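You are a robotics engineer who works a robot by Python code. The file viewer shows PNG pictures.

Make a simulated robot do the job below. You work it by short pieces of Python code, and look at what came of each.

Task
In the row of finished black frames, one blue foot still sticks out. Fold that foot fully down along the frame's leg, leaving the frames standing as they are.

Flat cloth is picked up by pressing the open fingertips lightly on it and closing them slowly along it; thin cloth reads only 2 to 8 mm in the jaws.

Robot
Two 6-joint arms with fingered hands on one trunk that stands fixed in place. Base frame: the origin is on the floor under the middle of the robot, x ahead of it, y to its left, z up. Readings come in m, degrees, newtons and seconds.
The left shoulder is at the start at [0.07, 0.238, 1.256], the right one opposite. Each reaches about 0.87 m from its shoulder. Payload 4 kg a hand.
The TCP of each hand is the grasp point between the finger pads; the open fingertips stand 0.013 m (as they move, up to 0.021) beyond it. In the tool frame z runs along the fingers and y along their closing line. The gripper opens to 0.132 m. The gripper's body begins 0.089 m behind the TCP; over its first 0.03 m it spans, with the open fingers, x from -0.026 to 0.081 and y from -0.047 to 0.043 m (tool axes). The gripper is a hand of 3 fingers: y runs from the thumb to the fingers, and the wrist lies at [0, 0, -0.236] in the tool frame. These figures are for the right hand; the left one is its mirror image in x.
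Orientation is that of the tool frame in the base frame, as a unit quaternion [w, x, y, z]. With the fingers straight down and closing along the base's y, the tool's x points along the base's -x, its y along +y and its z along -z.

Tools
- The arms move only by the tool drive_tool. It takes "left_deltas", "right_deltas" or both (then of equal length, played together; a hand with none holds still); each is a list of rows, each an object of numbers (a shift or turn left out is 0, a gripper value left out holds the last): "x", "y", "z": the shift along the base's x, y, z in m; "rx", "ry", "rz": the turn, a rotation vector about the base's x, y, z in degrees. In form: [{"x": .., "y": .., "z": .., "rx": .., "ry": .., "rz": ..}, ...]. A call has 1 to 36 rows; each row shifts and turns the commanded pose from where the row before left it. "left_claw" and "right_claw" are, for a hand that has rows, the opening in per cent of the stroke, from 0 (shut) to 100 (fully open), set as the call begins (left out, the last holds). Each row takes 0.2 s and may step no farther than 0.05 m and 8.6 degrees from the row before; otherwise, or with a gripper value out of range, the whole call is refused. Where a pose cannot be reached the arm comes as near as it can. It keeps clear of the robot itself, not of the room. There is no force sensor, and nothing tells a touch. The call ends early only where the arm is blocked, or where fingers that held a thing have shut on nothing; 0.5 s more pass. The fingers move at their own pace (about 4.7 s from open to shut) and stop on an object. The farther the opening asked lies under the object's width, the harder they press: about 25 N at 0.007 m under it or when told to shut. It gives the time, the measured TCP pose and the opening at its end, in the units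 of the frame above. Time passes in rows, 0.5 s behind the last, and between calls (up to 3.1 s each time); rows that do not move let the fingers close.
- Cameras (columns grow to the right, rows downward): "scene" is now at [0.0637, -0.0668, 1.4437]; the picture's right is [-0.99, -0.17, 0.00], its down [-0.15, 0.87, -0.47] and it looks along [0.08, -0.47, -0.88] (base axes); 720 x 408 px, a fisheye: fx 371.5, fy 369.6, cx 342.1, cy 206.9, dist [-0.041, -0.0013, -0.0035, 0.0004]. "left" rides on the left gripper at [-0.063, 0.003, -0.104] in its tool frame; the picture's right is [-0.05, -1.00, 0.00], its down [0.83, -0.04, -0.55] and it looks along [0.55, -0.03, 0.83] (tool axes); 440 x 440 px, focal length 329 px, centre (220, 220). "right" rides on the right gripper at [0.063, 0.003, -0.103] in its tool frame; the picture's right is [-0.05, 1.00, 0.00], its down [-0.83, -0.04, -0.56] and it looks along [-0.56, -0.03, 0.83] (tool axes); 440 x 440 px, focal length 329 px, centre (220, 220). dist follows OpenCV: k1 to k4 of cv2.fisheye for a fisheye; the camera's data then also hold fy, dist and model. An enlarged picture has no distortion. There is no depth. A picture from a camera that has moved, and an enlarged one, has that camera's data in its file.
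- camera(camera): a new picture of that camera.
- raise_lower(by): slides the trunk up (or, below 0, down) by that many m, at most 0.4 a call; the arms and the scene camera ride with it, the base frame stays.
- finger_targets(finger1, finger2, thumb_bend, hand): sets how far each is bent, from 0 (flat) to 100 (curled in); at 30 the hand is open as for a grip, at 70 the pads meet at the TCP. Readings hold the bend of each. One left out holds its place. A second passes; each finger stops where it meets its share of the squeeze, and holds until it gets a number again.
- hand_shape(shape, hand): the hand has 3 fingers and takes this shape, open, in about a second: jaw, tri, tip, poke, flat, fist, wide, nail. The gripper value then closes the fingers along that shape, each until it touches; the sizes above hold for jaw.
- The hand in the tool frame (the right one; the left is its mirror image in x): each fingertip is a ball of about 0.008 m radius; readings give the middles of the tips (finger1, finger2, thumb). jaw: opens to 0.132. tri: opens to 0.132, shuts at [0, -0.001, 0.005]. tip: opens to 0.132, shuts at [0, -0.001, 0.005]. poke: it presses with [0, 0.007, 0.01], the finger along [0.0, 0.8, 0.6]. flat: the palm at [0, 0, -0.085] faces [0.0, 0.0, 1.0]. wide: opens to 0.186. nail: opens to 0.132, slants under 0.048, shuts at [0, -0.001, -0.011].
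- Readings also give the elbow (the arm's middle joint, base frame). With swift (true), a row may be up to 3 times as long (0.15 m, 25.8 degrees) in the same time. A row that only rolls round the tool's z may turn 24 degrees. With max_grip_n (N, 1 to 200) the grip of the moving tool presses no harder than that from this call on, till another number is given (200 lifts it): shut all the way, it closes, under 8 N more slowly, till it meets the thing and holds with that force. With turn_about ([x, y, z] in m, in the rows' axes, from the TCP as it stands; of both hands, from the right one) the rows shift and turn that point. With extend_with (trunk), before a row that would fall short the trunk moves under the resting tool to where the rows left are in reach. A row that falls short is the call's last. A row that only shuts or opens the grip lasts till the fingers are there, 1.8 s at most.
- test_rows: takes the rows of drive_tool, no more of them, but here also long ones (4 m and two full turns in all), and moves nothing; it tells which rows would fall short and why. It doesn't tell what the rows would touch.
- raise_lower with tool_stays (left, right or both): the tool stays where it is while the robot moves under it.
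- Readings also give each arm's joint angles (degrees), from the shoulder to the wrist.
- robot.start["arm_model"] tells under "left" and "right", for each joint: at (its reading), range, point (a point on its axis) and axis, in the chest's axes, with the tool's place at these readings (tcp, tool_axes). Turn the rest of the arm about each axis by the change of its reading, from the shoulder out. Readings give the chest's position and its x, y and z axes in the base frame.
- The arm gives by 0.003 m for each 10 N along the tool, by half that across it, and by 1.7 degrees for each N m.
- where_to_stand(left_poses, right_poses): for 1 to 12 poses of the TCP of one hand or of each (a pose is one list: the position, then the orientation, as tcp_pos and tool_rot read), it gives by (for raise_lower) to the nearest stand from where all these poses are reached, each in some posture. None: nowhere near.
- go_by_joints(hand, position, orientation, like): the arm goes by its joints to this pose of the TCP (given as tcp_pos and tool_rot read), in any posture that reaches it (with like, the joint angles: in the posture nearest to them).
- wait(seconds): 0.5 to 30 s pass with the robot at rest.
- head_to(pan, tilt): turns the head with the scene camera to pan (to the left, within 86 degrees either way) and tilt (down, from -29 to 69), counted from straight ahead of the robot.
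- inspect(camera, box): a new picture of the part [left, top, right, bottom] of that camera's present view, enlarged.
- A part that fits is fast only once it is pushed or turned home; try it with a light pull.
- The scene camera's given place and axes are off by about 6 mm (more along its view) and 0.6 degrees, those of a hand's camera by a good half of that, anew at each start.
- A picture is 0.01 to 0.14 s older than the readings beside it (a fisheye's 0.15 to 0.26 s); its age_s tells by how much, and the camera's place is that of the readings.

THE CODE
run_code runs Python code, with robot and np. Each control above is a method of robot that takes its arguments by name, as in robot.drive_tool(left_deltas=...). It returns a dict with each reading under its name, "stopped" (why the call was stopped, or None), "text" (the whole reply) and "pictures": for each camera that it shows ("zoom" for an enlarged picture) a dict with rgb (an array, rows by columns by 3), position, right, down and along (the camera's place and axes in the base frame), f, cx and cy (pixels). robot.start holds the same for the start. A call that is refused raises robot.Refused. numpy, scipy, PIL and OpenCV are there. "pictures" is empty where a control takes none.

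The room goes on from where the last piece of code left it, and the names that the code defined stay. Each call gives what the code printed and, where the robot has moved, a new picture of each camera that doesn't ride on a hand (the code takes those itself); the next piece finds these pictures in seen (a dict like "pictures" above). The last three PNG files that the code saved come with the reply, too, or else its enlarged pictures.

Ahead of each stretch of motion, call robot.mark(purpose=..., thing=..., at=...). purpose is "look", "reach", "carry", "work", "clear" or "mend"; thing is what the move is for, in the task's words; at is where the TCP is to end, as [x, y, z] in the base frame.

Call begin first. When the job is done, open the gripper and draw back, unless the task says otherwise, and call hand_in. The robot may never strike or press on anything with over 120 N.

Request:
begin()

```text
The code runs in /workdir/runs/start0.
time_s: 0.0
left_tcp_pos: [0.4113, 0.3607, 1.1341]
left_tool_rot: [-0.001, 0.001, 1.0, -0.001]
left_opening: 0.1321
left_shape: jaw
left_bend: [30.0, 30.0, 30.0]
left_fingertips: [[-0.0122, 0.074, 0.0053], [0.0121, 0.0734, 0.0058], [-0.0004, -0.075, 0.0042]]
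left_joint angles: [-6.9, 141.4, 0.0, 118.0, -44.6, 61.9, -70.6]
left_elbow: [0.132, 0.4369, 1.5002]
right_tcp_pos: [0.3995, -0.4145, 1.1853]
right_tool_rot: [-0.002, 0.0, 1.0, 0.0]
right_opening: 0.132
right_shape: jaw
right_bend: [30.0, 30.0, 30.0]
right_fingertips: [[0.0122, 0.0739, 0.0053], [-0.0119, 0.0742, 0.005], [-0.0001, -0.0746, 0.0044]]
right_joint angles: [2.6, 130.8, 0.0, 111.5, -50.5, 78.6, 106.4]
right_elbow: [0.0898, -0.4794, 1.4667]
trunk travel left (down, up): [-0.701, 0.239]
chest position: [0.0017, 0.0004, 1.2552]
chest axes: [[1.0, 0.0, -0.0017], [0.0, 1.0, 0.0002], [0.0017, -0.0002, 1.0]]
head pan, tilt: [-80.5, 61.7]
at 0 s; pictures: scene
```

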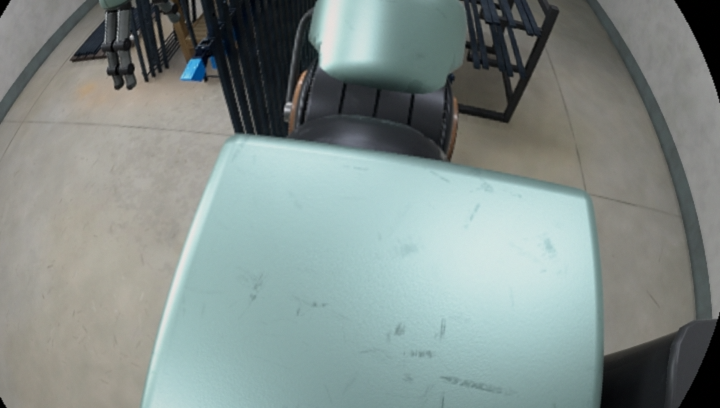

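```python
s=robot.start
for k,v in s.items():
    if k not in('pictures','text'): print(k,v)
for k,v in s['pictures']['scene'].items():
    if k!='rgb': print(k,v)
from PIL import Image
for c in ['right','left']:
    r=robot.camera(camera=c)
    Image.fromarray(r['pictures'][c]['rgb']).resize((880,880),Image.LANCZOS).save(c+'.png')
```

```text
stopped None
time_s 0.0
left_tcp_pos [0.4113, 0.3607, 1.1341]
left_tool_rot [-0.001, 0.001, 1.0, -0.001]
left_opening 0.1321
left_shape jaw
left_bend [30.0, 30.0, 30.0]
left_fingertips [[-0.0122, 0.074, 0.0053], [0.0121, 0.0734, 0.0058], [-0.0004, -0.075, 0.0042]]
left_joint angles [-6.9, 141.4, 0.0, 118.0, -44.6, 61.9, -70.6]
left_elbow [0.132, 0.4369, 1.5002]
right_tcp_pos [0.3995, -0.4145, 1.1853]
right_tool_rot [-0.002, 0.0, 1.0, 0.0]
right_opening 0.132
right_shape jaw
right_bend [30.0, 30.0, 30.0]
right_fingertips [[0.0122, 0.0739, 0.0053], [-0.0119, 0.0742, 0.005], [-0.0001, -0.0746, 0.0044]]
right_joint angles [2.6, 130.8, 0.0, 111.5, -50.5, 78.6, 106.4]
right_elbow [0.0898, -0.4794, 1.4667]
trunk travel left (down, up) [-0.701, 0.239]
chest position [0.0017, 0.0004, 1.2552]
chest axes [[1.0, 0.0, -0.0017], [0.0, 1.0, 0.0002], [0.0017, -0.0002, 1.0]]
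head pan, tilt [-80.5, 61.7]
arm_model {'left': {'at': [-6.9, 141.42, 0.0, 118.02, -44.58, 61.89, -70.61], 'range': [[-66.0, 170.0], [-23.0, 147.0], [0.0, 0.0], [2.0, 144.0], [-164.0, 164.0], [-115.0, 115.0], [-172.0, 172.0]], 'point': [[0.0678, 0.1681, 0.0005], [0.0678, 0.2379, 0.0005], [0.0767, 0.2979, 0.0751], [0.1272, 0.4379, 0.2457], [0.2277, 0.4247, 0.2172], [0.4064, 0.3619, 0.1166], [0.4065, 0.3619, 0.0616]], 'axis': [[0.0, -1.0, 0.0002], [0.993, 0.0, -0.1184], [0.0, 0.0, 0.0], [-0.0739, 0.7816, -0.6194], [-0.8331, 0.2931, 0.4692], [0.3322, 0.9432, 0.0006], [-0.0024, 0.0002, 1.0]], 'slides': [False, False, False, False, False, False, False], 'tcp': [0.407, 0.3618, -0.1198], 'tool_axes': [[-1.0, 0.0001, -0.0024], [0.0001, 1.0, -0.0002], [0.0024, -0.0002, -1.0]]}, 'right': {'at': [2.58, 130.79, 0.0, 111.49, -50.5, 78.58, 106.41], 'range': [[-66.0, 170.0], [-23.0, 147.0], [0.0, 0.0], [2.0, 144.0], [-164.0, 164.0], [-115.0, 115.0], [-172.0, 172.0]], 'point': [[0.0678, -0.1676, 0.0006], [0.0678, -0.2374, 0.0006], [0.0649, -0.3102, 0.0634], [0.0879, -0.4801, 0.2112], [0.193, -0.4732, 0.2102], [0.3948, -0.4137, 0.1682], [0.3949, -0.4137, 0.1132]], 'axis': [[0.0, -1.0, 0.0002], [-0.9989, 0.0, -0.0467], [0.0, 0.0, 0.0], [-0.0353, 0.6534, 0.7562], [0.9407, 0.2773, -0.1956], [-0.2829, 0.9591, -0.0009], [0.0026, -0.0002, -1.0]], 'slides': [False, False, False, False, False, False, False], 'tcp': [0.3954, -0.4137, -0.0682], 'tool_axes': [[-1.0, -0.0004, -0.0026], [-0.0004, 1.0, -0.0002], [0.0026, -0.0002, -1.0]]}}
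position [ 0.0637 -0.0668  1.4437]
right [-0.9862 -0.1657  0.0017]
down [-0.1468  0.8685 -0.4735]
along [ 0.077  -0.4672 -0.8808]
f 371.5
cx 342.1
cy 206.9
fy 369.6
dist [-0.041  -0.0013 -0.0035  0.0004]
model fisheye
age_s 0.191
at 0 s; pictures: right.png, left.png
```

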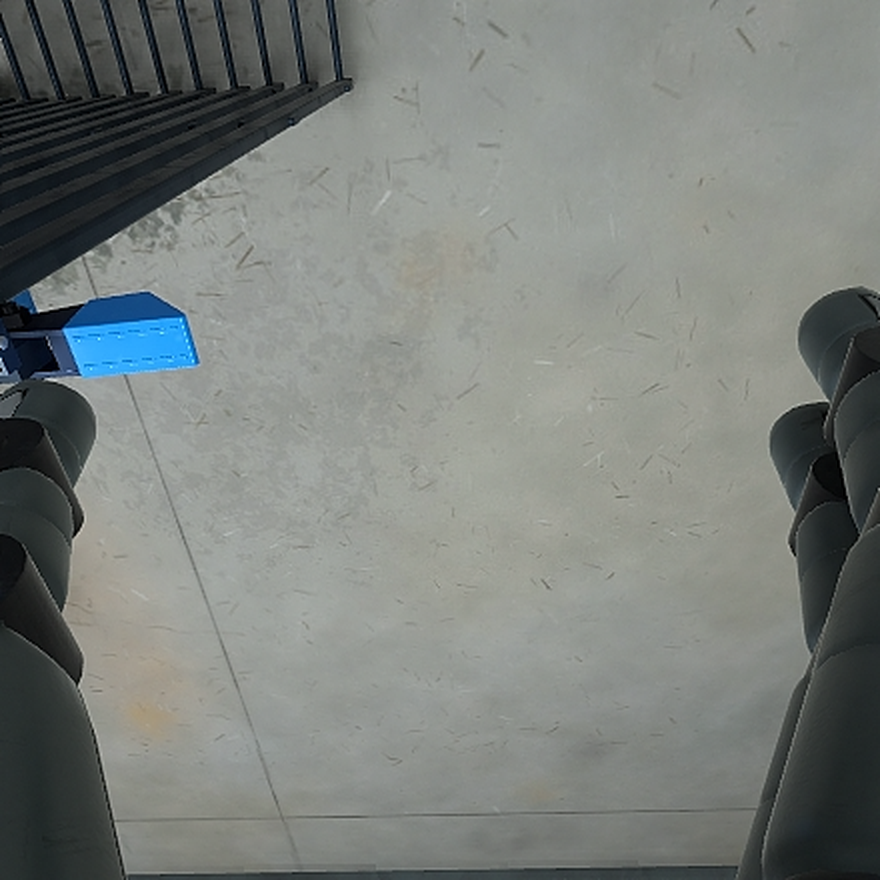

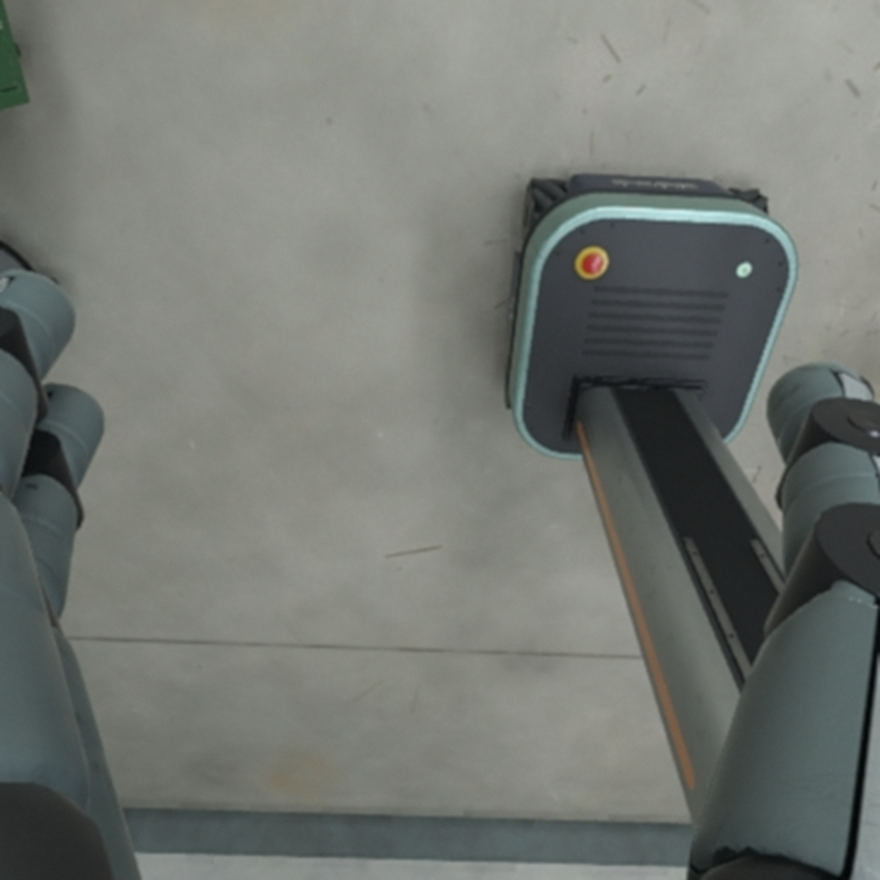

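```python
import cv2
def ray(p,u,v):
    if p.get('model')=='fisheye':
        K=np.array([[p['f'],0,p['cx']],[0,p['fy'],p['cy']],[0,0,1.]])
        x,y=cv2.fisheye.undistortPoints(np.array([[[u,v]]],float),K,np.array(p['dist'],float))[0,0]
    else:
        x=(u-p['cx'])/p['f'];y=(v-p['cy'])/p.get('fy',p['f'])
    d=x*np.array(p['right'])+y*np.array(p['down'])+np.array(p['along'])
    return np.array(p['position'],float),d/np.linalg.norm(d)
def proj(p,X):
    X=np.atleast_2d(np.array(X,float))-np.array(p['position'])
    c=np.stack([X@np.array(p['right']),X@np.array(p['down']),X@np.array(p['along'])],1)
    if p.get('model')=='fisheye':
        K=np.array([[p['f'],0,p['cx']],[0,p['fy'],p['cy']],[0,0,1.]])
        return cv2.fisheye.projectPoints(c[None],np.zeros(3),np.zeros(3),K,np.array(p['dist'],float))[0][0]
    return np.stack([p['cx']+p['f']*c[:,0]/c[:,2],p['cy']+p.get('fy',p['f'])*c[:,1]/c[:,2]],1)
def tri(rays):
    A=np.zeros((3,3));b=np.zeros(3)
    for o,d in rays:
        M=np.eye(3)-np.outer(d,d);A+=M;b+=M@o
    X=np.linalg.solve(A,b)
    return X,[float(np.linalg.norm(np.cross(X-o,d))) for o,d in rays]
R0=robot.camera(camera='right')['pictures']['right']
S0=s['pictures']['scene']
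print({k:v for k,v in R0.items() if k!='rgb'})
print(tri([ray(S0,193,78),ray(R0,97,170)]))
z=robot.inspect(camera='scene',box=[130,0,290,120])
print({k:v for k,v in z['pictures']['zoom'].items() if k!='rgb'})
```

```text
{'position': array([ 0.3375, -0.4096,  1.2898]), 'right': array([5.140e-02, 9.987e-01, 4.000e-04]), 'down': array([ 0.8306, -0.0429,  0.5552]), 'along': array([ 0.5545, -0.0283, -0.8317]), 'f': 328.7, 'cx': 220.0, 'cy': 220.0, 'age_s': 0.09}
(array([ 0.46303467, -0.54982854,  0.9798337 ]), [0.014107200572691402, 0.014107200572691369])
{'position': array([ 0.0637, -0.0668,  1.4437]), 'right': array([-0.9862, -0.1657,  0.0017]), 'down': array([-0.1468,  0.8685, -0.4735]), 'along': array([ 0.077 , -0.4672, -0.8808]), 'f': 1148.6, 'cx': 885.6, 'cy': 933.1, 'age_s': 0.191}
at 0 s; pictures: 005_zoom.png
```

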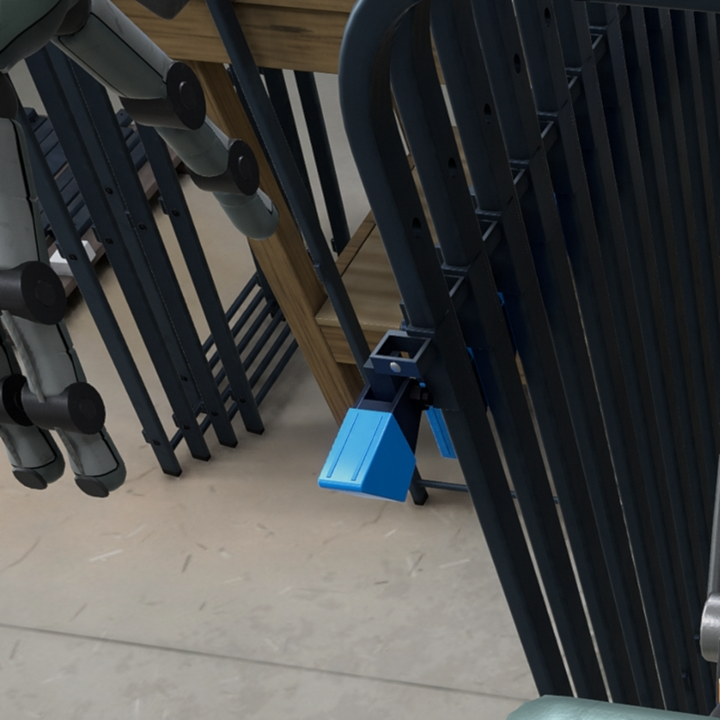

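```python
robot.mark(purpose="look",thing="blue foot that sticks out",at=[0.3995,-0.4145,1.1853])
r=robot.head_to(pan=-57,tilt=31)
print(r['text'])
S1=robot.camera(camera='scene')['pictures']['scene']
print({k:v for k,v in S1.items() if k!='rgb'})
Image.fromarray(S1['rgb']).resize((1440,816),Image.LANCZOS).save('s1.png')
```

```text
time_s: 1.4
left_tcp_pos: [0.4116, 0.3602, 1.1344]
left_tool_rot: [-0.001, 0.001, 1.0, -0.001]
left_opening: 0.1321
left_shape: jaw
left_bend: [30.0, 30.0, 30.0]
left_fingertips: [[-0.0122, 0.074, 0.0053], [0.0121, 0.0734, 0.0058], [-0.0004, -0.075, 0.0042]]
left_joint angles: [-7.0, 141.7, 0.0, 117.9, -44.3, 61.8, -70.8]
left_elbow: [0.1312, 0.4399, 1.5034]
right_tcp_pos: [0.3998, -0.4148, 1.1854]
right_tool_rot: [-0.002, 0.0, 1.0, 0.0]
right_opening: 0.132
right_shape: jaw
right_bend: [30.0, 30.0, 30.0]
right_fingertips: [[0.0122, 0.0739, 0.0053], [-0.0119, 0.0742, 0.005], [-0.0001, -0.0746, 0.0044]]
right_joint angles: [2.5, 130.9, 0.0, 111.3, -50.4, 78.6, 106.3]
right_elbow: [0.0885, -0.4808, 1.4663]
trunk travel left (down, up): [-0.701, 0.239]
chest position: [0.0017, 0.0003, 1.2552]
chest axes: [[1.0, 0.0, -0.0017], [0.0, 1.0, 0.0002], [0.0017, -0.0002, 1.0]]
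head pan, tilt: [-57.1, 31.0]
{'position': array([ 0.1042, -0.0801,  1.4882]), 'right': array([-0.8395, -0.5433,  0.0013]), 'down': array([-0.2815,  0.4328, -0.8564]), 'along': array([ 0.4648, -0.7194, -0.5162]), 'f': 371.5, 'cx': 342.1, 'cy': 206.9, 'fy': 369.6, 'dist': array([-0.041 , -0.0013, -0.0035,  0.0004]), 'model': 'fisheye', 'age_s': 0.181}
at 1 s; pictures: scene, s1.png
```

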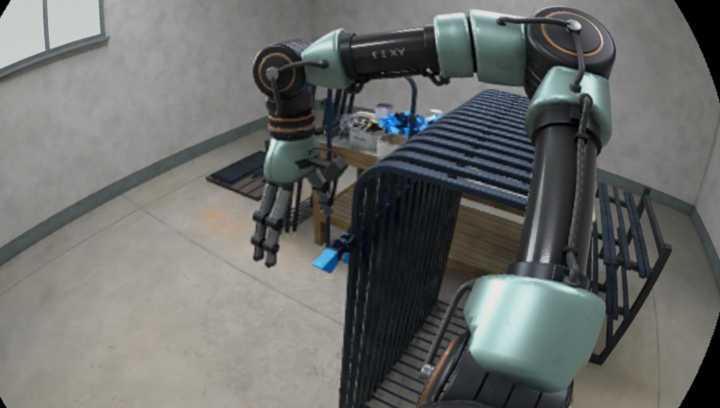

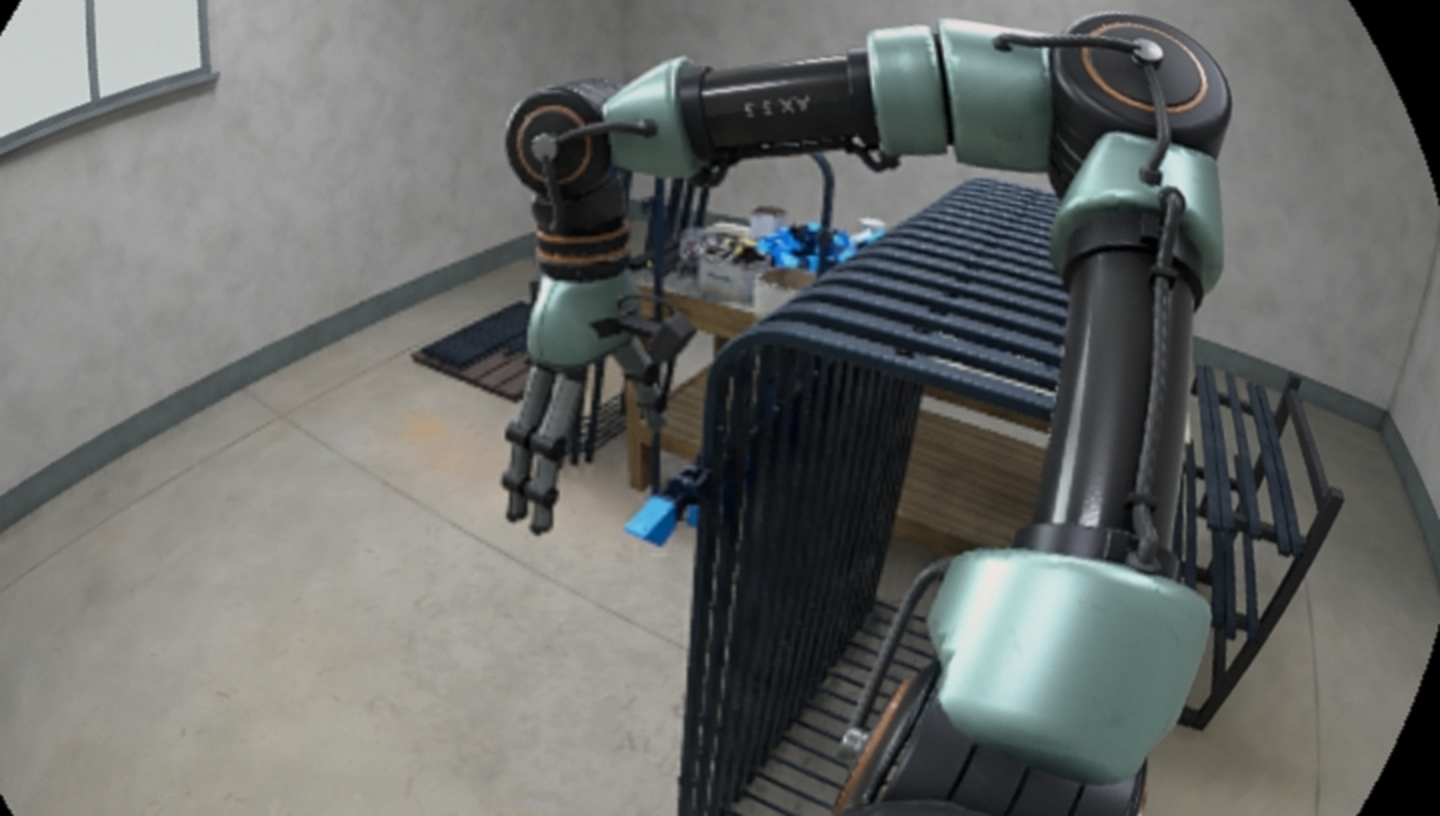

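```python
Z0=z['pictures']['zoom']
def save(p,name,gamma=0.6,scale=1):
    a=(255*(p['rgb']/255.)**gamma).astype(np.uint8)
    im=Image.fromarray(a)
    if scale!=1: im=im.resize((int(im.width*scale),int(im.height*scale)),Image.LANCZOS)
    im.save(name)
def info(p): print({k:(v.shape if k=='rgb' else v) for k,v in p.items()})
Z1=robot.inspect(camera='scene',box=[303,215,371,283])['pictures']['zoom'];info(Z1);save(Z1,'z1.png')
Z1b=robot.inspect(camera='scene',box=[270,140,450,320])['pictures']['zoom'];info(Z1b);save(Z1b,'z1b.png')
ZR=robot.inspect(camera='right',box=[0,115,110,225])['pictures']['zoom'];info(ZR);save(ZR,'zr.png')
```

```text
{'position': array([ 0.1042, -0.0801,  1.4882]), 'right': array([-0.8395, -0.5433,  0.0013]), 'down': array([-0.2815,  0.4328, -0.8564]), 'along': array([ 0.4648, -0.7194, -0.5162]), 'f': 2685.9, 'cx': 397.7, 'cy': 48.5, 'age_s': 0.181, 'rgb': (720, 720, 3)}
{'position': array([ 0.1042, -0.0801,  1.4882]), 'right': array([-0.8395, -0.5433,  0.0013]), 'down': array([-0.2815,  0.4328, -0.8564]), 'along': array([ 0.4648, -0.7194, -0.5162]), 'f': 1390.5, 'cx': 285.3, 'cy': 263.3, 'age_s': 0.181, 'rgb': (720, 720, 3)}
{'position': array([ 0.3379, -0.41  ,  1.29  ]), 'right': array([5.140e-02, 9.987e-01, 5.000e-04]), 'down': array([ 0.8312, -0.043 ,  0.5544]), 'along': array([ 0.5537, -0.0282, -0.8323]), 'f': 1314.6, 'cx': 880.0, 'cy': 420.0, 'age_s': 0.113, 'rgb': (440, 440, 3)}
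at 1 s; pictures: z1.png, z1b.png, zr.png
```

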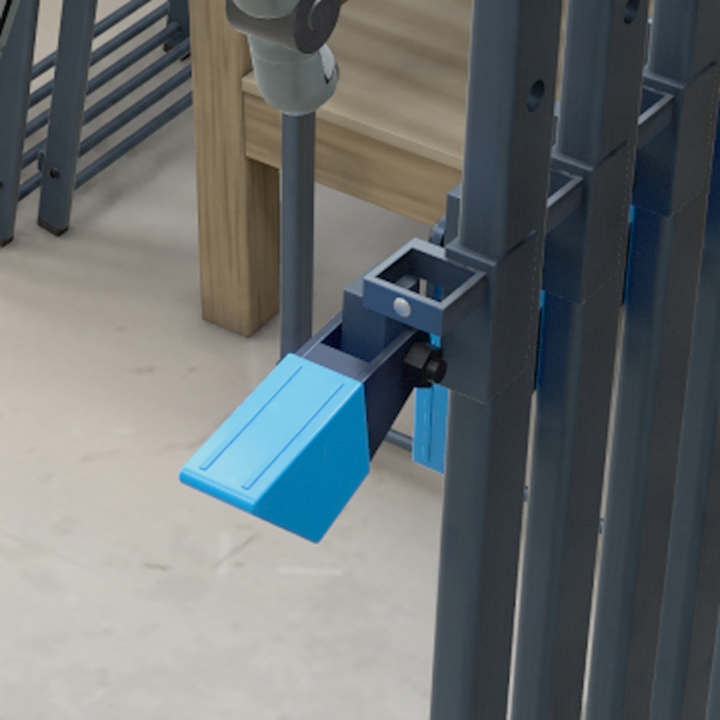

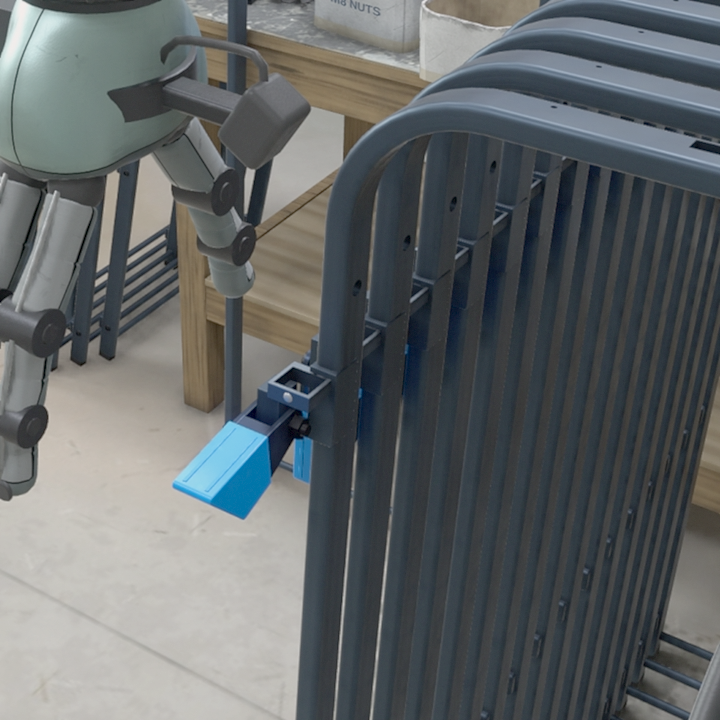

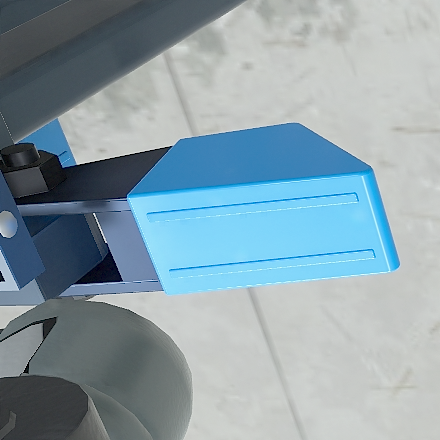

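```python
F={'root_top_in':((362,383),(128,196),(391,414)),
'root_top_out':((291,353),(166,293),(349,408)),
'tip_top_in':((254,507),(370,167),(361,486)),
'tip_top_out':((181,476),(399,268),(318,480)),
'bot_in':((318,542),(298,123),(404,502)),
'root_bot_in':((370,468),(180,139),(416,460)),
'bolt':((437,370),(18,151),None),
'screw':((402,307),(6,224),(395,367)),
'rib1_tip':((246,488),(357,197),None),
'rib1_root':((335,387),(148,216),None),
'rib2_tip':((203,469),(374,254),None),
'rib2_root':((297,367),(170,274),None),
}
P={}
for k,(a,b,c) in F.items():
    X,e=tri([ray(Z1,*a),ray(ZR,*b)]);P[k]=X
    print(k,X.round(4),np.round(e,4), None if c is None else (proj(Z0,X)[0].round(0),c))
```

```text
root_top_in [ 0.4581 -0.6024  0.992 ] [0.0034 0.0034] (array([376., 410.]), (391, 414))
root_top_out [ 0.483  -0.6007  0.9945] [0.0038 0.0038] (array([333., 403.]), (349, 408))
tip_top_in [ 0.4537 -0.5412  0.9912] [0.0034 0.0034] (array([344., 483.]), (361, 486))
tip_top_out [ 0.4799 -0.5409  0.9914] [0.0043 0.0043] (array([300., 477.]), (318, 480))
bot_in [ 0.4557 -0.5743  0.9525] [0.0037 0.0037] (array([388., 497.]), (404, 502))
root_bot_in [ 0.4562 -0.6034  0.9597] [0.0035 0.0035] (array([400., 455.]), (416, 460))
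bolt [ 0.4509 -0.6339  0.9789] [0.0029 0.0029] None
screw [ 0.4589 -0.626   1.0046] [0.0031 0.0031] (array([381., 365.]), (395, 367))
rib1_tip [ 0.4609 -0.5466  0.9911] [0.0039 0.0039] None
rib1_root [ 0.4661 -0.6014  0.9879] [0.0025 0.0025] None
rib2_tip [ 0.4755 -0.5459  0.9922] [0.0041 0.0041] None
rib2_root [ 0.48   -0.6     0.9908] [0.0034 0.0034] None
at 1 s; pictures: none, as the robot has not moved
```

```python
Za=robot.inspect(camera='scene',box=[330,60,630,360])['pictures']['zoom'];info(Za);save(Za,'za.png')
Zb=robot.inspect(camera='right',box=[0,0,200,200])['pictures']['zoom'];info(Zb);save(Zb,'zb.png',scale=2)
Zc=robot.inspect(camera='scene',box=[322,228,356,262])['pictures']['zoom'];info(Zc);save(Zc,'zc.png',gamma=0.5)
```

```text
{'position': array([ 0.1042, -0.0801,  1.4882]), 'right': array([-0.8395, -0.5433,  0.0013]), 'down': array([-0.2815,  0.4328, -0.8564]), 'along': array([ 0.4648, -0.7194, -0.5162]), 'f': 605.8, 'cx': 25.2, 'cy': 350.6, 'age_s': 0.181, 'rgb': (720, 720, 3)}
{'position': array([ 0.3379, -0.41  ,  1.29  ]), 'right': array([5.140e-02, 9.987e-01, 5.000e-04]), 'down': array([ 0.8312, -0.043 ,  0.5544]), 'along': array([ 0.5537, -0.0282, -0.8323]), 'f': 723.1, 'cx': 484.0, 'cy': 484.0, 'age_s': 0.113, 'rgb': (440, 440, 3)}
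{'position': array([ 0.1042, -0.0801,  1.4882]), 'right': array([-0.8395, -0.5433,  0.0013]), 'down': array([-0.2815,  0.4328, -0.8564]), 'along': array([ 0.4648, -0.7194, -0.5162]), 'f': 2685.9, 'cx': 382.7, 'cy': 80.9, 'age_s': 0.181, 'rgb': (720, 720, 3)}
at 1 s; pictures: za.png, zb.png, zc.png
```

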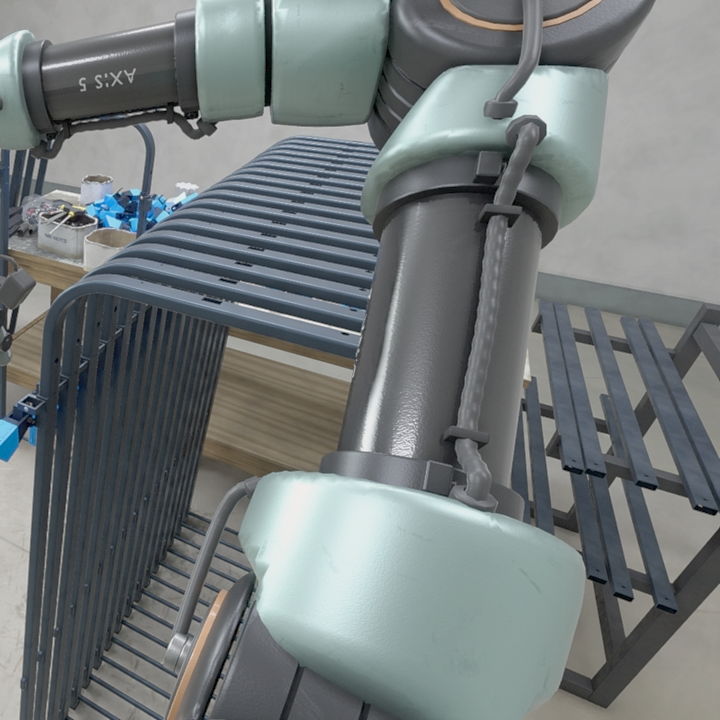

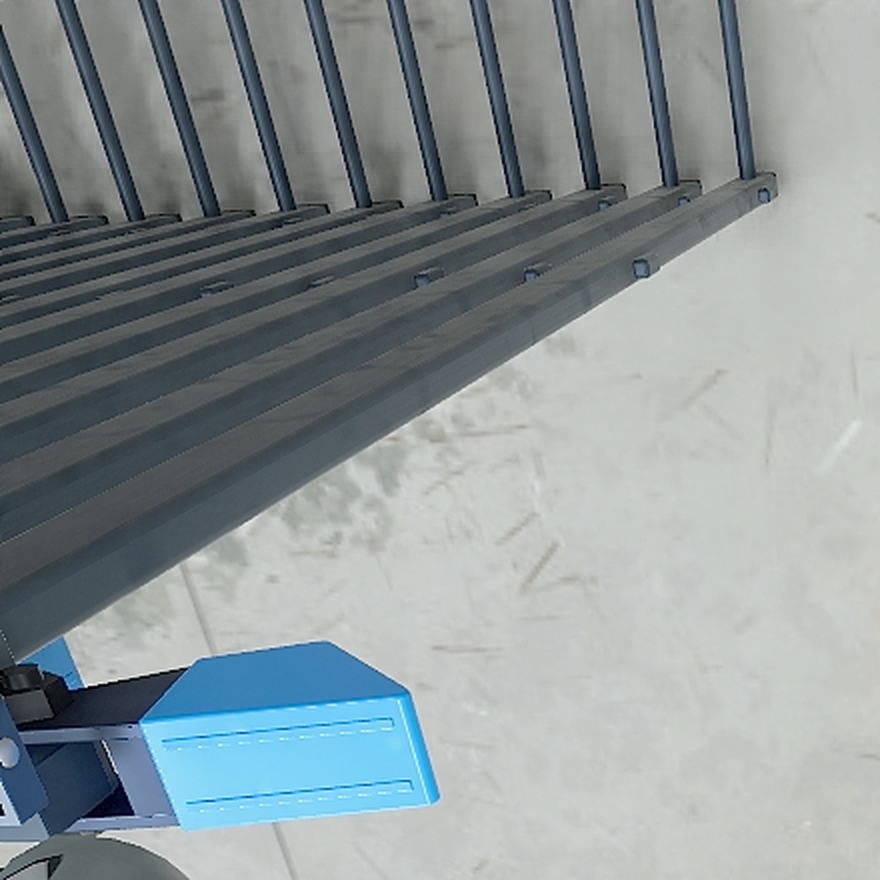

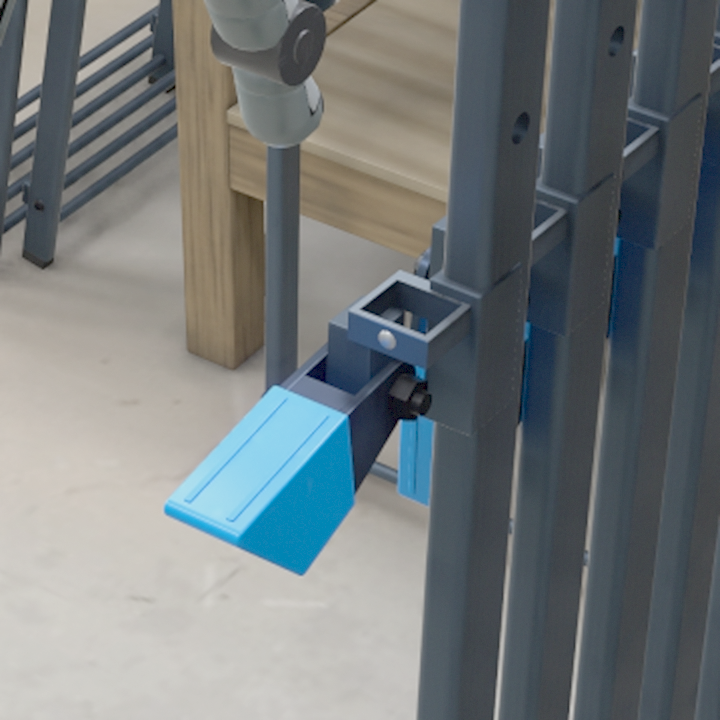

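```python
def hit(p,u,v,n,c):
    o,d=ray(p,u,v);n=np.array(n,float);t=(c-n@o)/(n@d);return o+t*d
ez=[0,0,1]
for uv in [(775,172),(777,197),(701,180),(626,184),(551,190),(476,195),(402,200),(328,205),(254,209),(180,214),(106,216)]:
    print(uv,hit(Zb,uv[0]/2,uv[1]/2,ez,0).round(4))
print('rods')
for a,b in [((747,178),(728,0)),((670,186),(644,0)),((592,188),(561,0)),((516,195),(478,0))]:
    A=hit(Zb,a[0]/2,a[1]/2,ez,0.04);B=hit(Zb,b[0]/2,b[1]/2,ez,0.04);print(A.round(3),B.round(3),np.degrees(np.arctan2((A-B)[1],(A-B)[0])))
# leg outer-front edge: planes
def plane(p,a,b):
    o,d1=ray(p,*a);_,d2=ray(p,*b);n=np.cross(d1,d2);n/=np.linalg.norm(n);return n,n@o
n1,c1=plane(Zb,(777/2,198/2),(20/2,660/2))
n2,c2=plane(Z1b,(327,215),(296,719))
d=np.cross(n1,n2);d/=np.linalg.norm(d)*np.sign(d[2]);print('leg dir',d)
for zz in [0,0.5,0.9,0.98,1.1]:
    print(np.linalg.solve(np.array([n1,n2,ez]),[c1,c2,zz]).round(4))
for uv in [(440,102),(719,160)]:
    print('top',hit(Z1b,*uv,[0,1,0],-0.65))
for uv in [(90,283),(357,345)]:
    print('top',hit(Za,*uv,[0,1,0],-0.65))
```

```text
(775, 172) [ 0.4392 -0.5663  0.    ]
(777, 197) [ 0.4566 -0.5669  0.    ]
(701, 180) [ 0.4417 -0.6251  0.    ]
(626, 184) [ 0.4414 -0.6845  0.    ]
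(551, 190) [ 0.4425 -0.7443  0.    ]
(476, 195) [ 0.443  -0.8042  0.    ]
(402, 200) [ 0.4434 -0.8636  0.    ]
(328, 205) [ 0.4439 -0.9231  0.    ]
(254, 209) [ 0.4436 -0.9826  0.    ]
(180, 214) [ 0.4441 -1.0425  0.    ]
(106, 216) [ 0.4425 -1.1018  0.    ]
rods
[ 0.439 -0.583  0.04 ] [ 0.326 -0.582  0.04 ] -0.8602900320535533
[ 0.441 -0.643  0.04 ] [ 0.323 -0.642  0.04 ] -0.4278196363735596
[ 0.44  -0.702  0.04 ] [ 0.32  -0.701  0.04 ] -0.5195172632912668
[ 0.441 -0.761  0.04 ] [ 0.317 -0.761  0.04 ] -0.27619162443655715
leg dir [-0.0147364  -0.0484975   0.99871459]
[ 0.5046 -0.6705  0.    ]
[ 0.4972 -0.6947  0.5   ]
[ 0.4913 -0.7142  0.9   ]
[ 0.4901 -0.7181  0.98  ]
[ 0.4884 -0.7239  1.1   ]
top [ 0.38161869 -0.65        1.20209199]
top [ 0.24272622 -0.65        1.20840555]
top [ 0.38467057 -0.65        1.19801065]
top [ 0.10844418 -0.65        1.20487611]
at 1 s; pictures: none, as the robot has not moved
```

```python
from scipy.spatial.transform import Rotation as Rot
from scipy.optimize import least_squares
M=s['arm_model']['right']
chest=np.array(s['chest position']);CA=np.array(s['chest axes']).T
def fk(q,dz=0):
    pts=np.array(M['point'],float);ax=np.array(M['axis'],float);tcp=np.array(M['tcp'],float);T=np.array(M['tool_axes'],float).T
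    for i in range(7):
        if np.linalg.norm(ax[i])<.5: continue
        R=Rot.from_rotvec(ax[i]/np.linalg.norm(ax[i])*np.radians(q[i]-M['at'][i])).as_matrix();o=pts[i].copy()
        pts[i+1:]=(pts[i+1:]-o)@R.T+o;ax[i+1:]=ax[i+1:]@R.T;tcp=R@(tcp-o)+o;T=R@T
    c=chest+[0,0,dz]
    return pts@CA.T+c,CA@tcp+c,CA@T
idx=[0,1,3,4,5,6]
def ik(p,R,q0,dz=0):
    def f(x):
        q=np.zeros(7);q[idx]=x;_,t,T=fk(q,dz)
        return np.r_[(t-p)*10,Rot.from_matrix(T@R.T).as_rotvec()]
    r=least_squares(f,np.array(q0)[idx]);q=np.zeros(7);q[idx]=r.x;return q,r.cost
Rdown=np.diag([-1.,1,-1])
def Rtilt(th,yaw=0): return Rot.from_euler('z',yaw,degrees=True).as_matrix()@Rot.from_euler('x',-th,degrees=True).as_matrix()@Rdown
H=np.array([0.468,-0.634,0.979]);thumb=np.array([0,-0.009,0.004])
def pose(phi,th,r=0.068,h=0.013+0.008):
    a=np.radians(phi);u=np.array([0,np.cos(a),-np.sin(a)]);n=np.array([0,np.sin(a),np.cos(a)])
    R=Rtilt(th);return H+r*u+h*n-R@thumb,R
q=np.array(M['at'])
p0=np.array(r['right_tcp_pos'])
p1,_=pose(0,15,h=0.07)
for t in np.linspace(0,1,5):
    q,c=ik(p0+(p1-p0)*t,Rtilt(15*t),q);pts,_,_=fk(q);print('app',q.round(0),'elbow',pts[3].round(3),'wrist',pts[5].round(3))
for phi in range(0,91,15):
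    th=15+phi*0.5
    p,R=pose(phi,th);q,c=ik(p,R,q);pts,_,_=fk(q);print(phi,p.round(3),q.round(0),'elbow',pts[3].round(3),'wrist',pts[5].round(3),round(c,6))
```

```text
app [  2. 131.   0. 111. -50.  78. 106.] elbow [ 0.093 -0.478  1.468] wrist [ 0.4   -0.415  1.422]
app [ -3. 128.   0. 108. -58.  77. 106.] elbow [ 0.111 -0.491  1.449] wrist [ 0.417 -0.435  1.388]
app [-10. 126.   0. 105. -65.  74. 105.] elbow [ 0.131 -0.497  1.436] wrist [ 0.434 -0.455  1.352]
app [-17. 126.   0. 100. -69.  69. 104.] elbow [ 0.154 -0.497  1.426] wrist [ 0.451 -0.475  1.316]
app [-26. 127.   0.  95. -71.  63. 102.] elbow [ 0.183 -0.492  1.417] wrist [ 0.468 -0.495  1.279]
0 [ 0.468 -0.556  1.002] [-33. 127.   0.  95. -73.  56. 105.] elbow [ 0.202 -0.491  1.402] wrist [ 0.468 -0.495  1.23 ] 0.0
15 [ 0.468 -0.553  0.982] [-38. 132.   0.  98. -82.  53. 117.] elbow [ 0.227 -0.474  1.406] wrist [ 0.468 -0.463  1.2  ] 0.0
30 [ 0.468 -0.555  0.962] [-45. 137.   0. 100. -90.  52. 129.] elbow [ 0.257 -0.454  1.402] wrist [ 0.468 -0.437  1.167] 0.0
45 [ 0.468 -0.561  0.943] [-51. 142.   0. 100. -96.  52. 140.] elbow [ 0.287 -0.433  1.39 ] wrist [ 0.468 -0.418  1.131] 0.0
60 [ 0.468 -0.573  0.927] [ -58.  147.    0.   98. -102.   54.  149.] elbow [ 0.313 -0.414  1.37 ] wrist [ 0.468 -0.405  1.094] 0.0
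75 [ 0.468 -0.587  0.914] [ -65.  150.    0.   95. -106.   58.  156.] elbow [ 0.333 -0.399  1.345] wrist [ 0.468 -0.4    1.058] 0.0
90 [ 0.468 -0.605  0.905] [ -72.  152.    0.   91. -108.   62.  160.] elbow [ 0.347 -0.388  1.316] wrist [ 0.468 -0.4    1.023] 0.0
at 1 s; pictures: none, as the robot has not moved
```

```python
for dz in [0,-0.08,-0.12,-0.15,-0.2]:
  for th0,th1 in [(15,35),(15,45),(15,60)]:
    q=np.array(M['at']);out=[]
    for phi in range(0,91,15):
        th=th0+phi/90*(th1-th0)
        p,R=pose(phi,th);q,c=ik(p,R,q,dz);pts,_,_=fk(q,dz)
        if phi in(0,90): out.append((q.round(0)[idx].tolist(),pts[3].round(2).tolist()))
    print(dz,th1,out)
```

```text
0 35 [([-33.0, 127.0, 95.0, -73.0, 56.0, 105.0], [0.2, -0.49, 1.4]), ([-57.0, 137.0, 92.0, -96.0, 47.0, 134.0], [0.28, -0.45, 1.36])]
0 45 [([-33.0, 127.0, 95.0, -73.0, 56.0, 105.0], [0.2, -0.49, 1.4]), ([-62.0, 143.0, 93.0, -104.0, 52.0, 147.0], [0.31, -0.43, 1.35])]
0 60 [([-33.0, 127.0, 95.0, -73.0, 56.0, 105.0], [0.2, -0.49, 1.4]), ([-72.0, 152.0, 91.0, -108.0, 62.0, 160.0], [0.35, -0.39, 1.32])]
-0.08 35 [([-23.0, 128.0, 94.0, -69.0, 67.0, 100.0], [0.17, -0.49, 1.35]), ([-42.0, 132.0, 97.0, -95.0, 57.0, 125.0], [0.23, -0.47, 1.32])]
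-0.08 45 [([-23.0, 128.0, 94.0, -69.0, 67.0, 100.0], [0.17, -0.49, 1.35]), ([-47.0, 138.0, 99.0, -103.0, 61.0, 138.0], [0.26, -0.45, 1.32])]
-0.08 60 [([-23.0, 128.0, 94.0, -69.0, 67.0, 100.0], [0.17, -0.49, 1.35]), ([-57.0, 147.0, 99.0, -110.0, 68.0, 153.0], [0.31, -0.41, 1.3])]
-0.12 35 [([-19.0, 130.0, 92.0, -66.0, 71.0, 97.0], [0.17, -0.48, 1.32]), ([-35.0, 131.0, 98.0, -94.0, 62.0, 121.0], [0.21, -0.48, 1.29])]
-0.12 45 [([-19.0, 130.0, 92.0, -66.0, 71.0, 97.0], [0.17, -0.48, 1.32]), ([-40.0, 136.0, 101.0, -102.0, 65.0, 133.0], [0.24, -0.46, 1.29])]
-0.12 60 [([-19.0, 130.0, 92.0, -66.0, 71.0, 97.0], [0.17, -0.48, 1.32]), ([-49.0, 145.0, 102.0, -109.0, 71.0, 148.0], [0.29, -0.42, 1.28])]
-0.15 35 [([-17.0, 132.0, 90.0, -64.0, 74.0, 95.0], [0.16, -0.47, 1.3]), ([-30.0, 131.0, 99.0, -92.0, 66.0, 118.0], [0.2, -0.48, 1.27])]
-0.15 45 [([-17.0, 132.0, 90.0, -64.0, 74.0, 95.0], [0.16, -0.47, 1.3]), ([-35.0, 135.0, 102.0, -100.0, 68.0, 129.0], [0.22, -0.46, 1.28])]
-0.15 60 [([-17.0, 132.0, 90.0, -64.0, 74.0, 95.0], [0.16, -0.47, 1.3]), ([-44.0, 143.0, 104.0, -109.0, 74.0, 144.0], [0.27, -0.43, 1.27])]
-0.2 35 [([-14.0, 136.0, 86.0, -59.0, 78.0, 90.0], [0.16, -0.46, 1.27]), ([-24.0, 131.0, 98.0, -89.0, 71.0, 112.0], [0.18, -0.48, 1.24])]
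-0.2 45 [([-14.0, 136.0, 86.0, -59.0, 78.0, 90.0], [0.16, -0.46, 1.27]), ([-28.0, 135.0, 102.0, -97.0, 72.0, 123.0], [0.2, -0.46, 1.24])]
-0.2 60 [([-14.0, 136.0, 86.0, -59.0, 78.0, 90.0], [0.16, -0.46, 1.27]), ([-36.0, 142.0, 106.0, -107.0, 77.0, 138.0], [0.24, -0.44, 1.24])]
at 1 s; pictures: none, as the robot has not moved
```

```python
robot.mark(purpose="reach",thing="blue foot that sticks out",at=[0.40,-0.415,1.085])
r=robot.raise_lower(by=-0.10)
def st(r): print({k:r[k] for k in ['stopped','time_s','right_tcp_pos','right_tool_rot','right_opening','right_bend','right_fingertips','right_joint angles','right_elbow','chest position']})
st(r)
S2=robot.camera(camera='scene')['pictures']['scene']
u,v=proj(S2,[0.465,-0.6,0.975])[0]
Z2=robot.inspect(camera='scene',box=[int(u-45),int(v-45),int(u+45),int(v+45)])['pictures']['zoom'];info(Z2);save(Z2,'z2.png')
R2=robot.camera(camera='right')['pictures']['right'];info(R2);save(R2,'r2.png',scale=2)
```

```text
{'stopped': None, 'time_s': 3.1, 'right_tcp_pos': [0.3994, -0.4149, 1.0863], 'right_tool_rot': [-0.002, 0.0, 1.0, 0.0], 'right_opening': 0.132, 'right_bend': [30.0, 30.0, 30.0], 'right_fingertips': [[0.0122, 0.0739, 0.0053], [-0.0119, 0.0742, 0.005], [-0.0001, -0.0746, 0.0044]], 'right_joint angles': [2.5, 130.9, 0.0, 111.3, -50.4, 78.7, 106.2], 'right_elbow': [0.089, -0.4794, 1.3662], 'chest position': [0.0019, 0.0004, 1.1549]}
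{'position': array([ 0.1036, -0.08  ,  1.3884]), 'right': array([-0.8395, -0.5434,  0.0011]), 'down': array([-0.2811,  0.4326, -0.8567]), 'along': array([ 0.465 , -0.7194, -0.5159]), 'f': 2685.9, 'cx': 442.1, 'cy': 262.1, 'age_s': 0.189, 'rgb': (720, 720, 3)}
{'position': array([ 0.3365, -0.4108,  1.1907]), 'right': array([0.0506, 0.9988, 0.0019]), 'down': array([ 0.831 , -0.0431,  0.5547]), 'along': array([ 0.554 , -0.0265, -0.8321]), 'f': 328.7, 'cx': 220.0, 'cy': 220.0, 'age_s': 0.087, 'rgb': (440, 440, 3)}
at 3 s; pictures: scene, z2.png, r2.png
```

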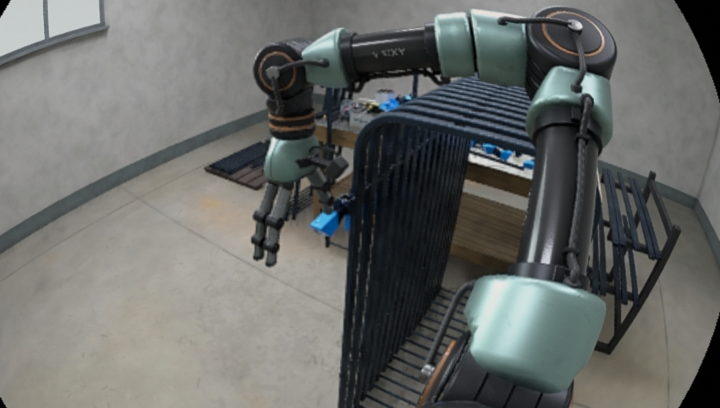

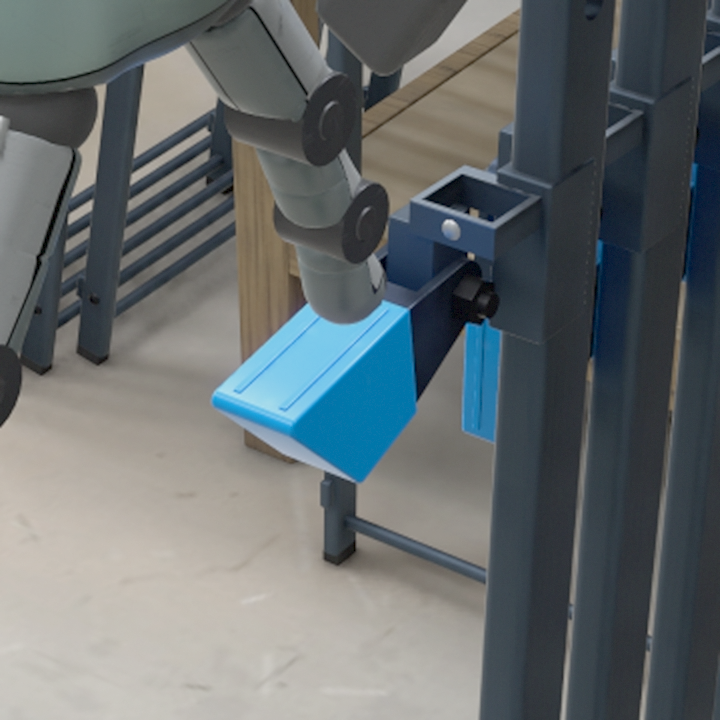

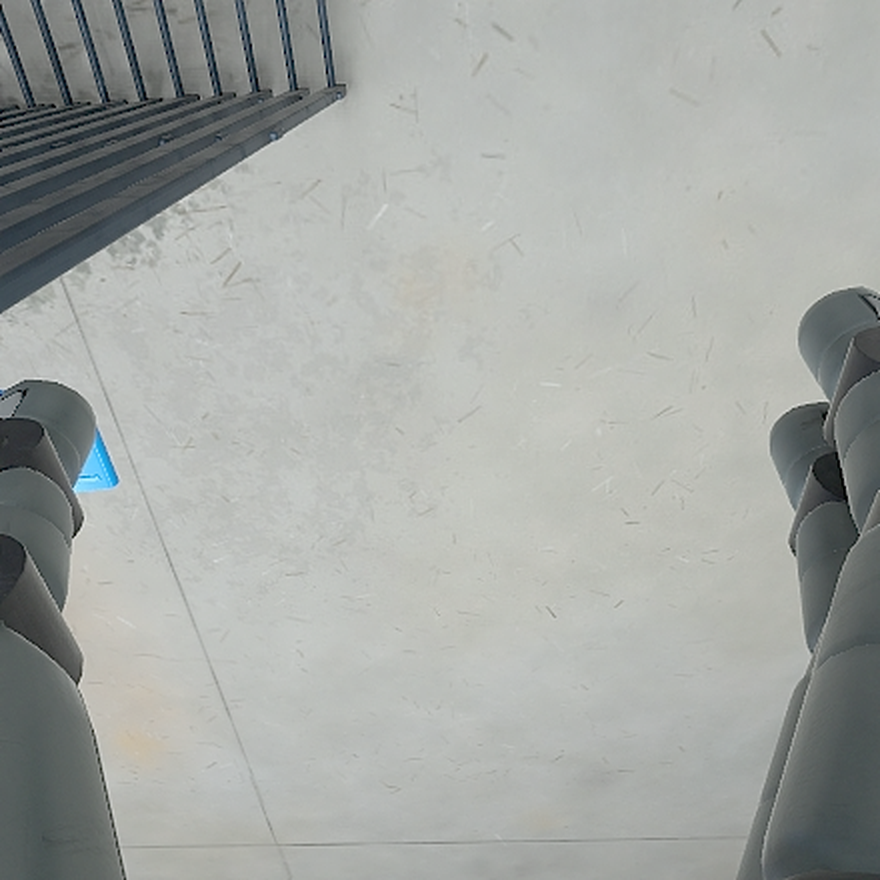

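```python
F2={'root_top_in':(409,309),'tip_top_in':(292,420),'tip_top_out':(213,399),'bot_in':(360,483),'root_bot_in':(416,410),'bolt':(488,303),'screw':(451,230),'rib1_tip':(283,409),'rib2_tip':(236,392)}
for k,uv in F2.items():
    print(k,tri([ray(Z1,*F[k][0]),ray(Z2,*uv)])[0].round(4),P[k].round(4))
print('hand only',tri([ray(ZR,399,268),ray(R2,118/2,486/2)]))
tp=np.array(r['right_tcp_pos'])+Rdown@np.array(r['right_fingertips'][2])
print('thumb tip in Z2',proj(Z2,tp))
```

```text
root_top_in [ 0.4517 -0.6003  0.9963] [ 0.4581 -0.6024  0.992 ]
tip_top_in [ 0.444  -0.5349  0.9999] [ 0.4537 -0.5412  0.9912]
tip_top_out [ 0.4775 -0.5453  0.9881] [ 0.4799 -0.5409  0.9914]
bot_in [ 0.4545 -0.5798  0.9489] [ 0.4557 -0.5743  0.9525]
root_bot_in [ 0.4547 -0.6085  0.9571] [ 0.4562 -0.6034  0.9597]
bolt [ 0.443  -0.6278  0.9869] [ 0.4509 -0.6339  0.9789]
screw [ 0.4507 -0.6202  1.0121] [ 0.4589 -0.626   1.0046]
rib1_tip [ 0.4576 -0.5495  0.9899] [ 0.4609 -0.5466  0.9911]
rib2_tip [ 0.4734 -0.5502  0.9891] [ 0.4755 -0.5459  0.9922]
hand only (array([ 0.48229283, -0.53872592,  0.99411788]), [0.0006241520852705237, 0.0006241520852706153])
thumb tip in Z2 [[322.78650387 272.343628  ]]
at 3 s; pictures: none, as the robot has not moved
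```

```python
def quat2R(q): return Rot.from_quat([q[1],q[2],q[3],q[0]]).as_matrix()
def rows_from(poses,p,R):
    rows=[]
    for p2,R2_ in poses:
        d=p2-p;w=Rot.from_matrix(R2_@R.T).as_rotvec(degrees=True)
        rows.append(dict(zip(['x','y','z','rx','ry','rz'],map(float,np.r_[d,w]))));p,R=p2,R2_
    return rows
cp=np.array(r['right_tcp_pos']);cR=quat2R(r['right_tool_rot'])
H=np.array([0.470,-0.632,0.981])
p1,R1=pose(0,15,r=0.070,h=0.013+0.008+0.025)
w=Rot.from_matrix(R1@cR.T).as_rotvec()
N=18;poses=[]
ctrl=np.array([p1[0],p1[1]+0.01,cp[2]-0.01])
for i in range(1,N+1):
    t=(1-np.cos(np.pi*i/N))/2
    poses.append(((1-t)**2*cp+2*t*(1-t)*ctrl+t*t*p1,Rot.from_rotvec(w*t).as_matrix()@cR))
rows=rows_from(poses,cp,cR)
t=robot.test_rows(right_deltas=rows);print(t['text'][:400]);print(p1)
robot.mark(purpose="reach",thing="blue foot that sticks out",at=p1.round(4).tolist())
r=robot.drive_tool(right_deltas=rows,right_claw=0);st(r)
cp,cR=p1,R1
R3=robot.camera(camera='right')['pictures']['right'];info(R3);save(R3,'r3.png',scale=2)
Z3=robot.inspect(camera='scene',box=[280,155,380,255])['pictures']['zoom'];info(Z3);save(Z3,'z3.png')
```

```text
every row is in reach
right fingertips at the last pose, as now bent (base frame): [[0.457, -0.481, 1.004], [0.481, -0.481, 1.004], [0.469, -0.625, 1.044]]
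[ 0.47       -0.55227139  1.02853433]
{'stopped': None, 'time_s': 7.9, 'right_tcp_pos': [0.4708, -0.5511, 1.0271], 'right_tool_rot': [0.001, -0.001, 0.992, -0.129], 'right_opening': 0.007, 'right_bend': [69.0, 69.0, 66.0], 'right_fingertips': [[0.0111, 0.01, 0.0064], [-0.0118, 0.009, 0.0064], [-0.0002, -0.0164, 0.005]], 'right_joint angles': [-18.0, 131.0, 0.0, 92.8, -65.4, 71.3, 97.4], 'right_elbow': [0.1632, -0.4789, 1.3463], 'chest position': [0.0032, -0.0003, 1.1547]}
{'position': array([ 0.4074, -0.5216,  1.1282]), 'right': array([ 0.0517,  0.9655, -0.2554]), 'down': array([0.831 , 0.1001, 0.5471]), 'along': array([ 0.5537, -0.2406, -0.7972]), 'f': 328.7, 'cx': 220.0, 'cy': 220.0, 'age_s': 0.093, 'rgb': (440, 440, 3)}
{'position': array([ 0.1044, -0.0803,  1.3883]), 'right': array([-0.8395, -0.5434,  0.0015]), 'down': array([-0.2817,  0.4327, -0.8564]), 'along': array([ 0.4647, -0.7193, -0.5163]), 'f': 2616.1, 'cx': 447.5, 'cy': 373.9, 'age_s': 0.161, 'rgb': (720, 720, 3)}
at 8 s; pictures: scene, r3.png, z3.png
```

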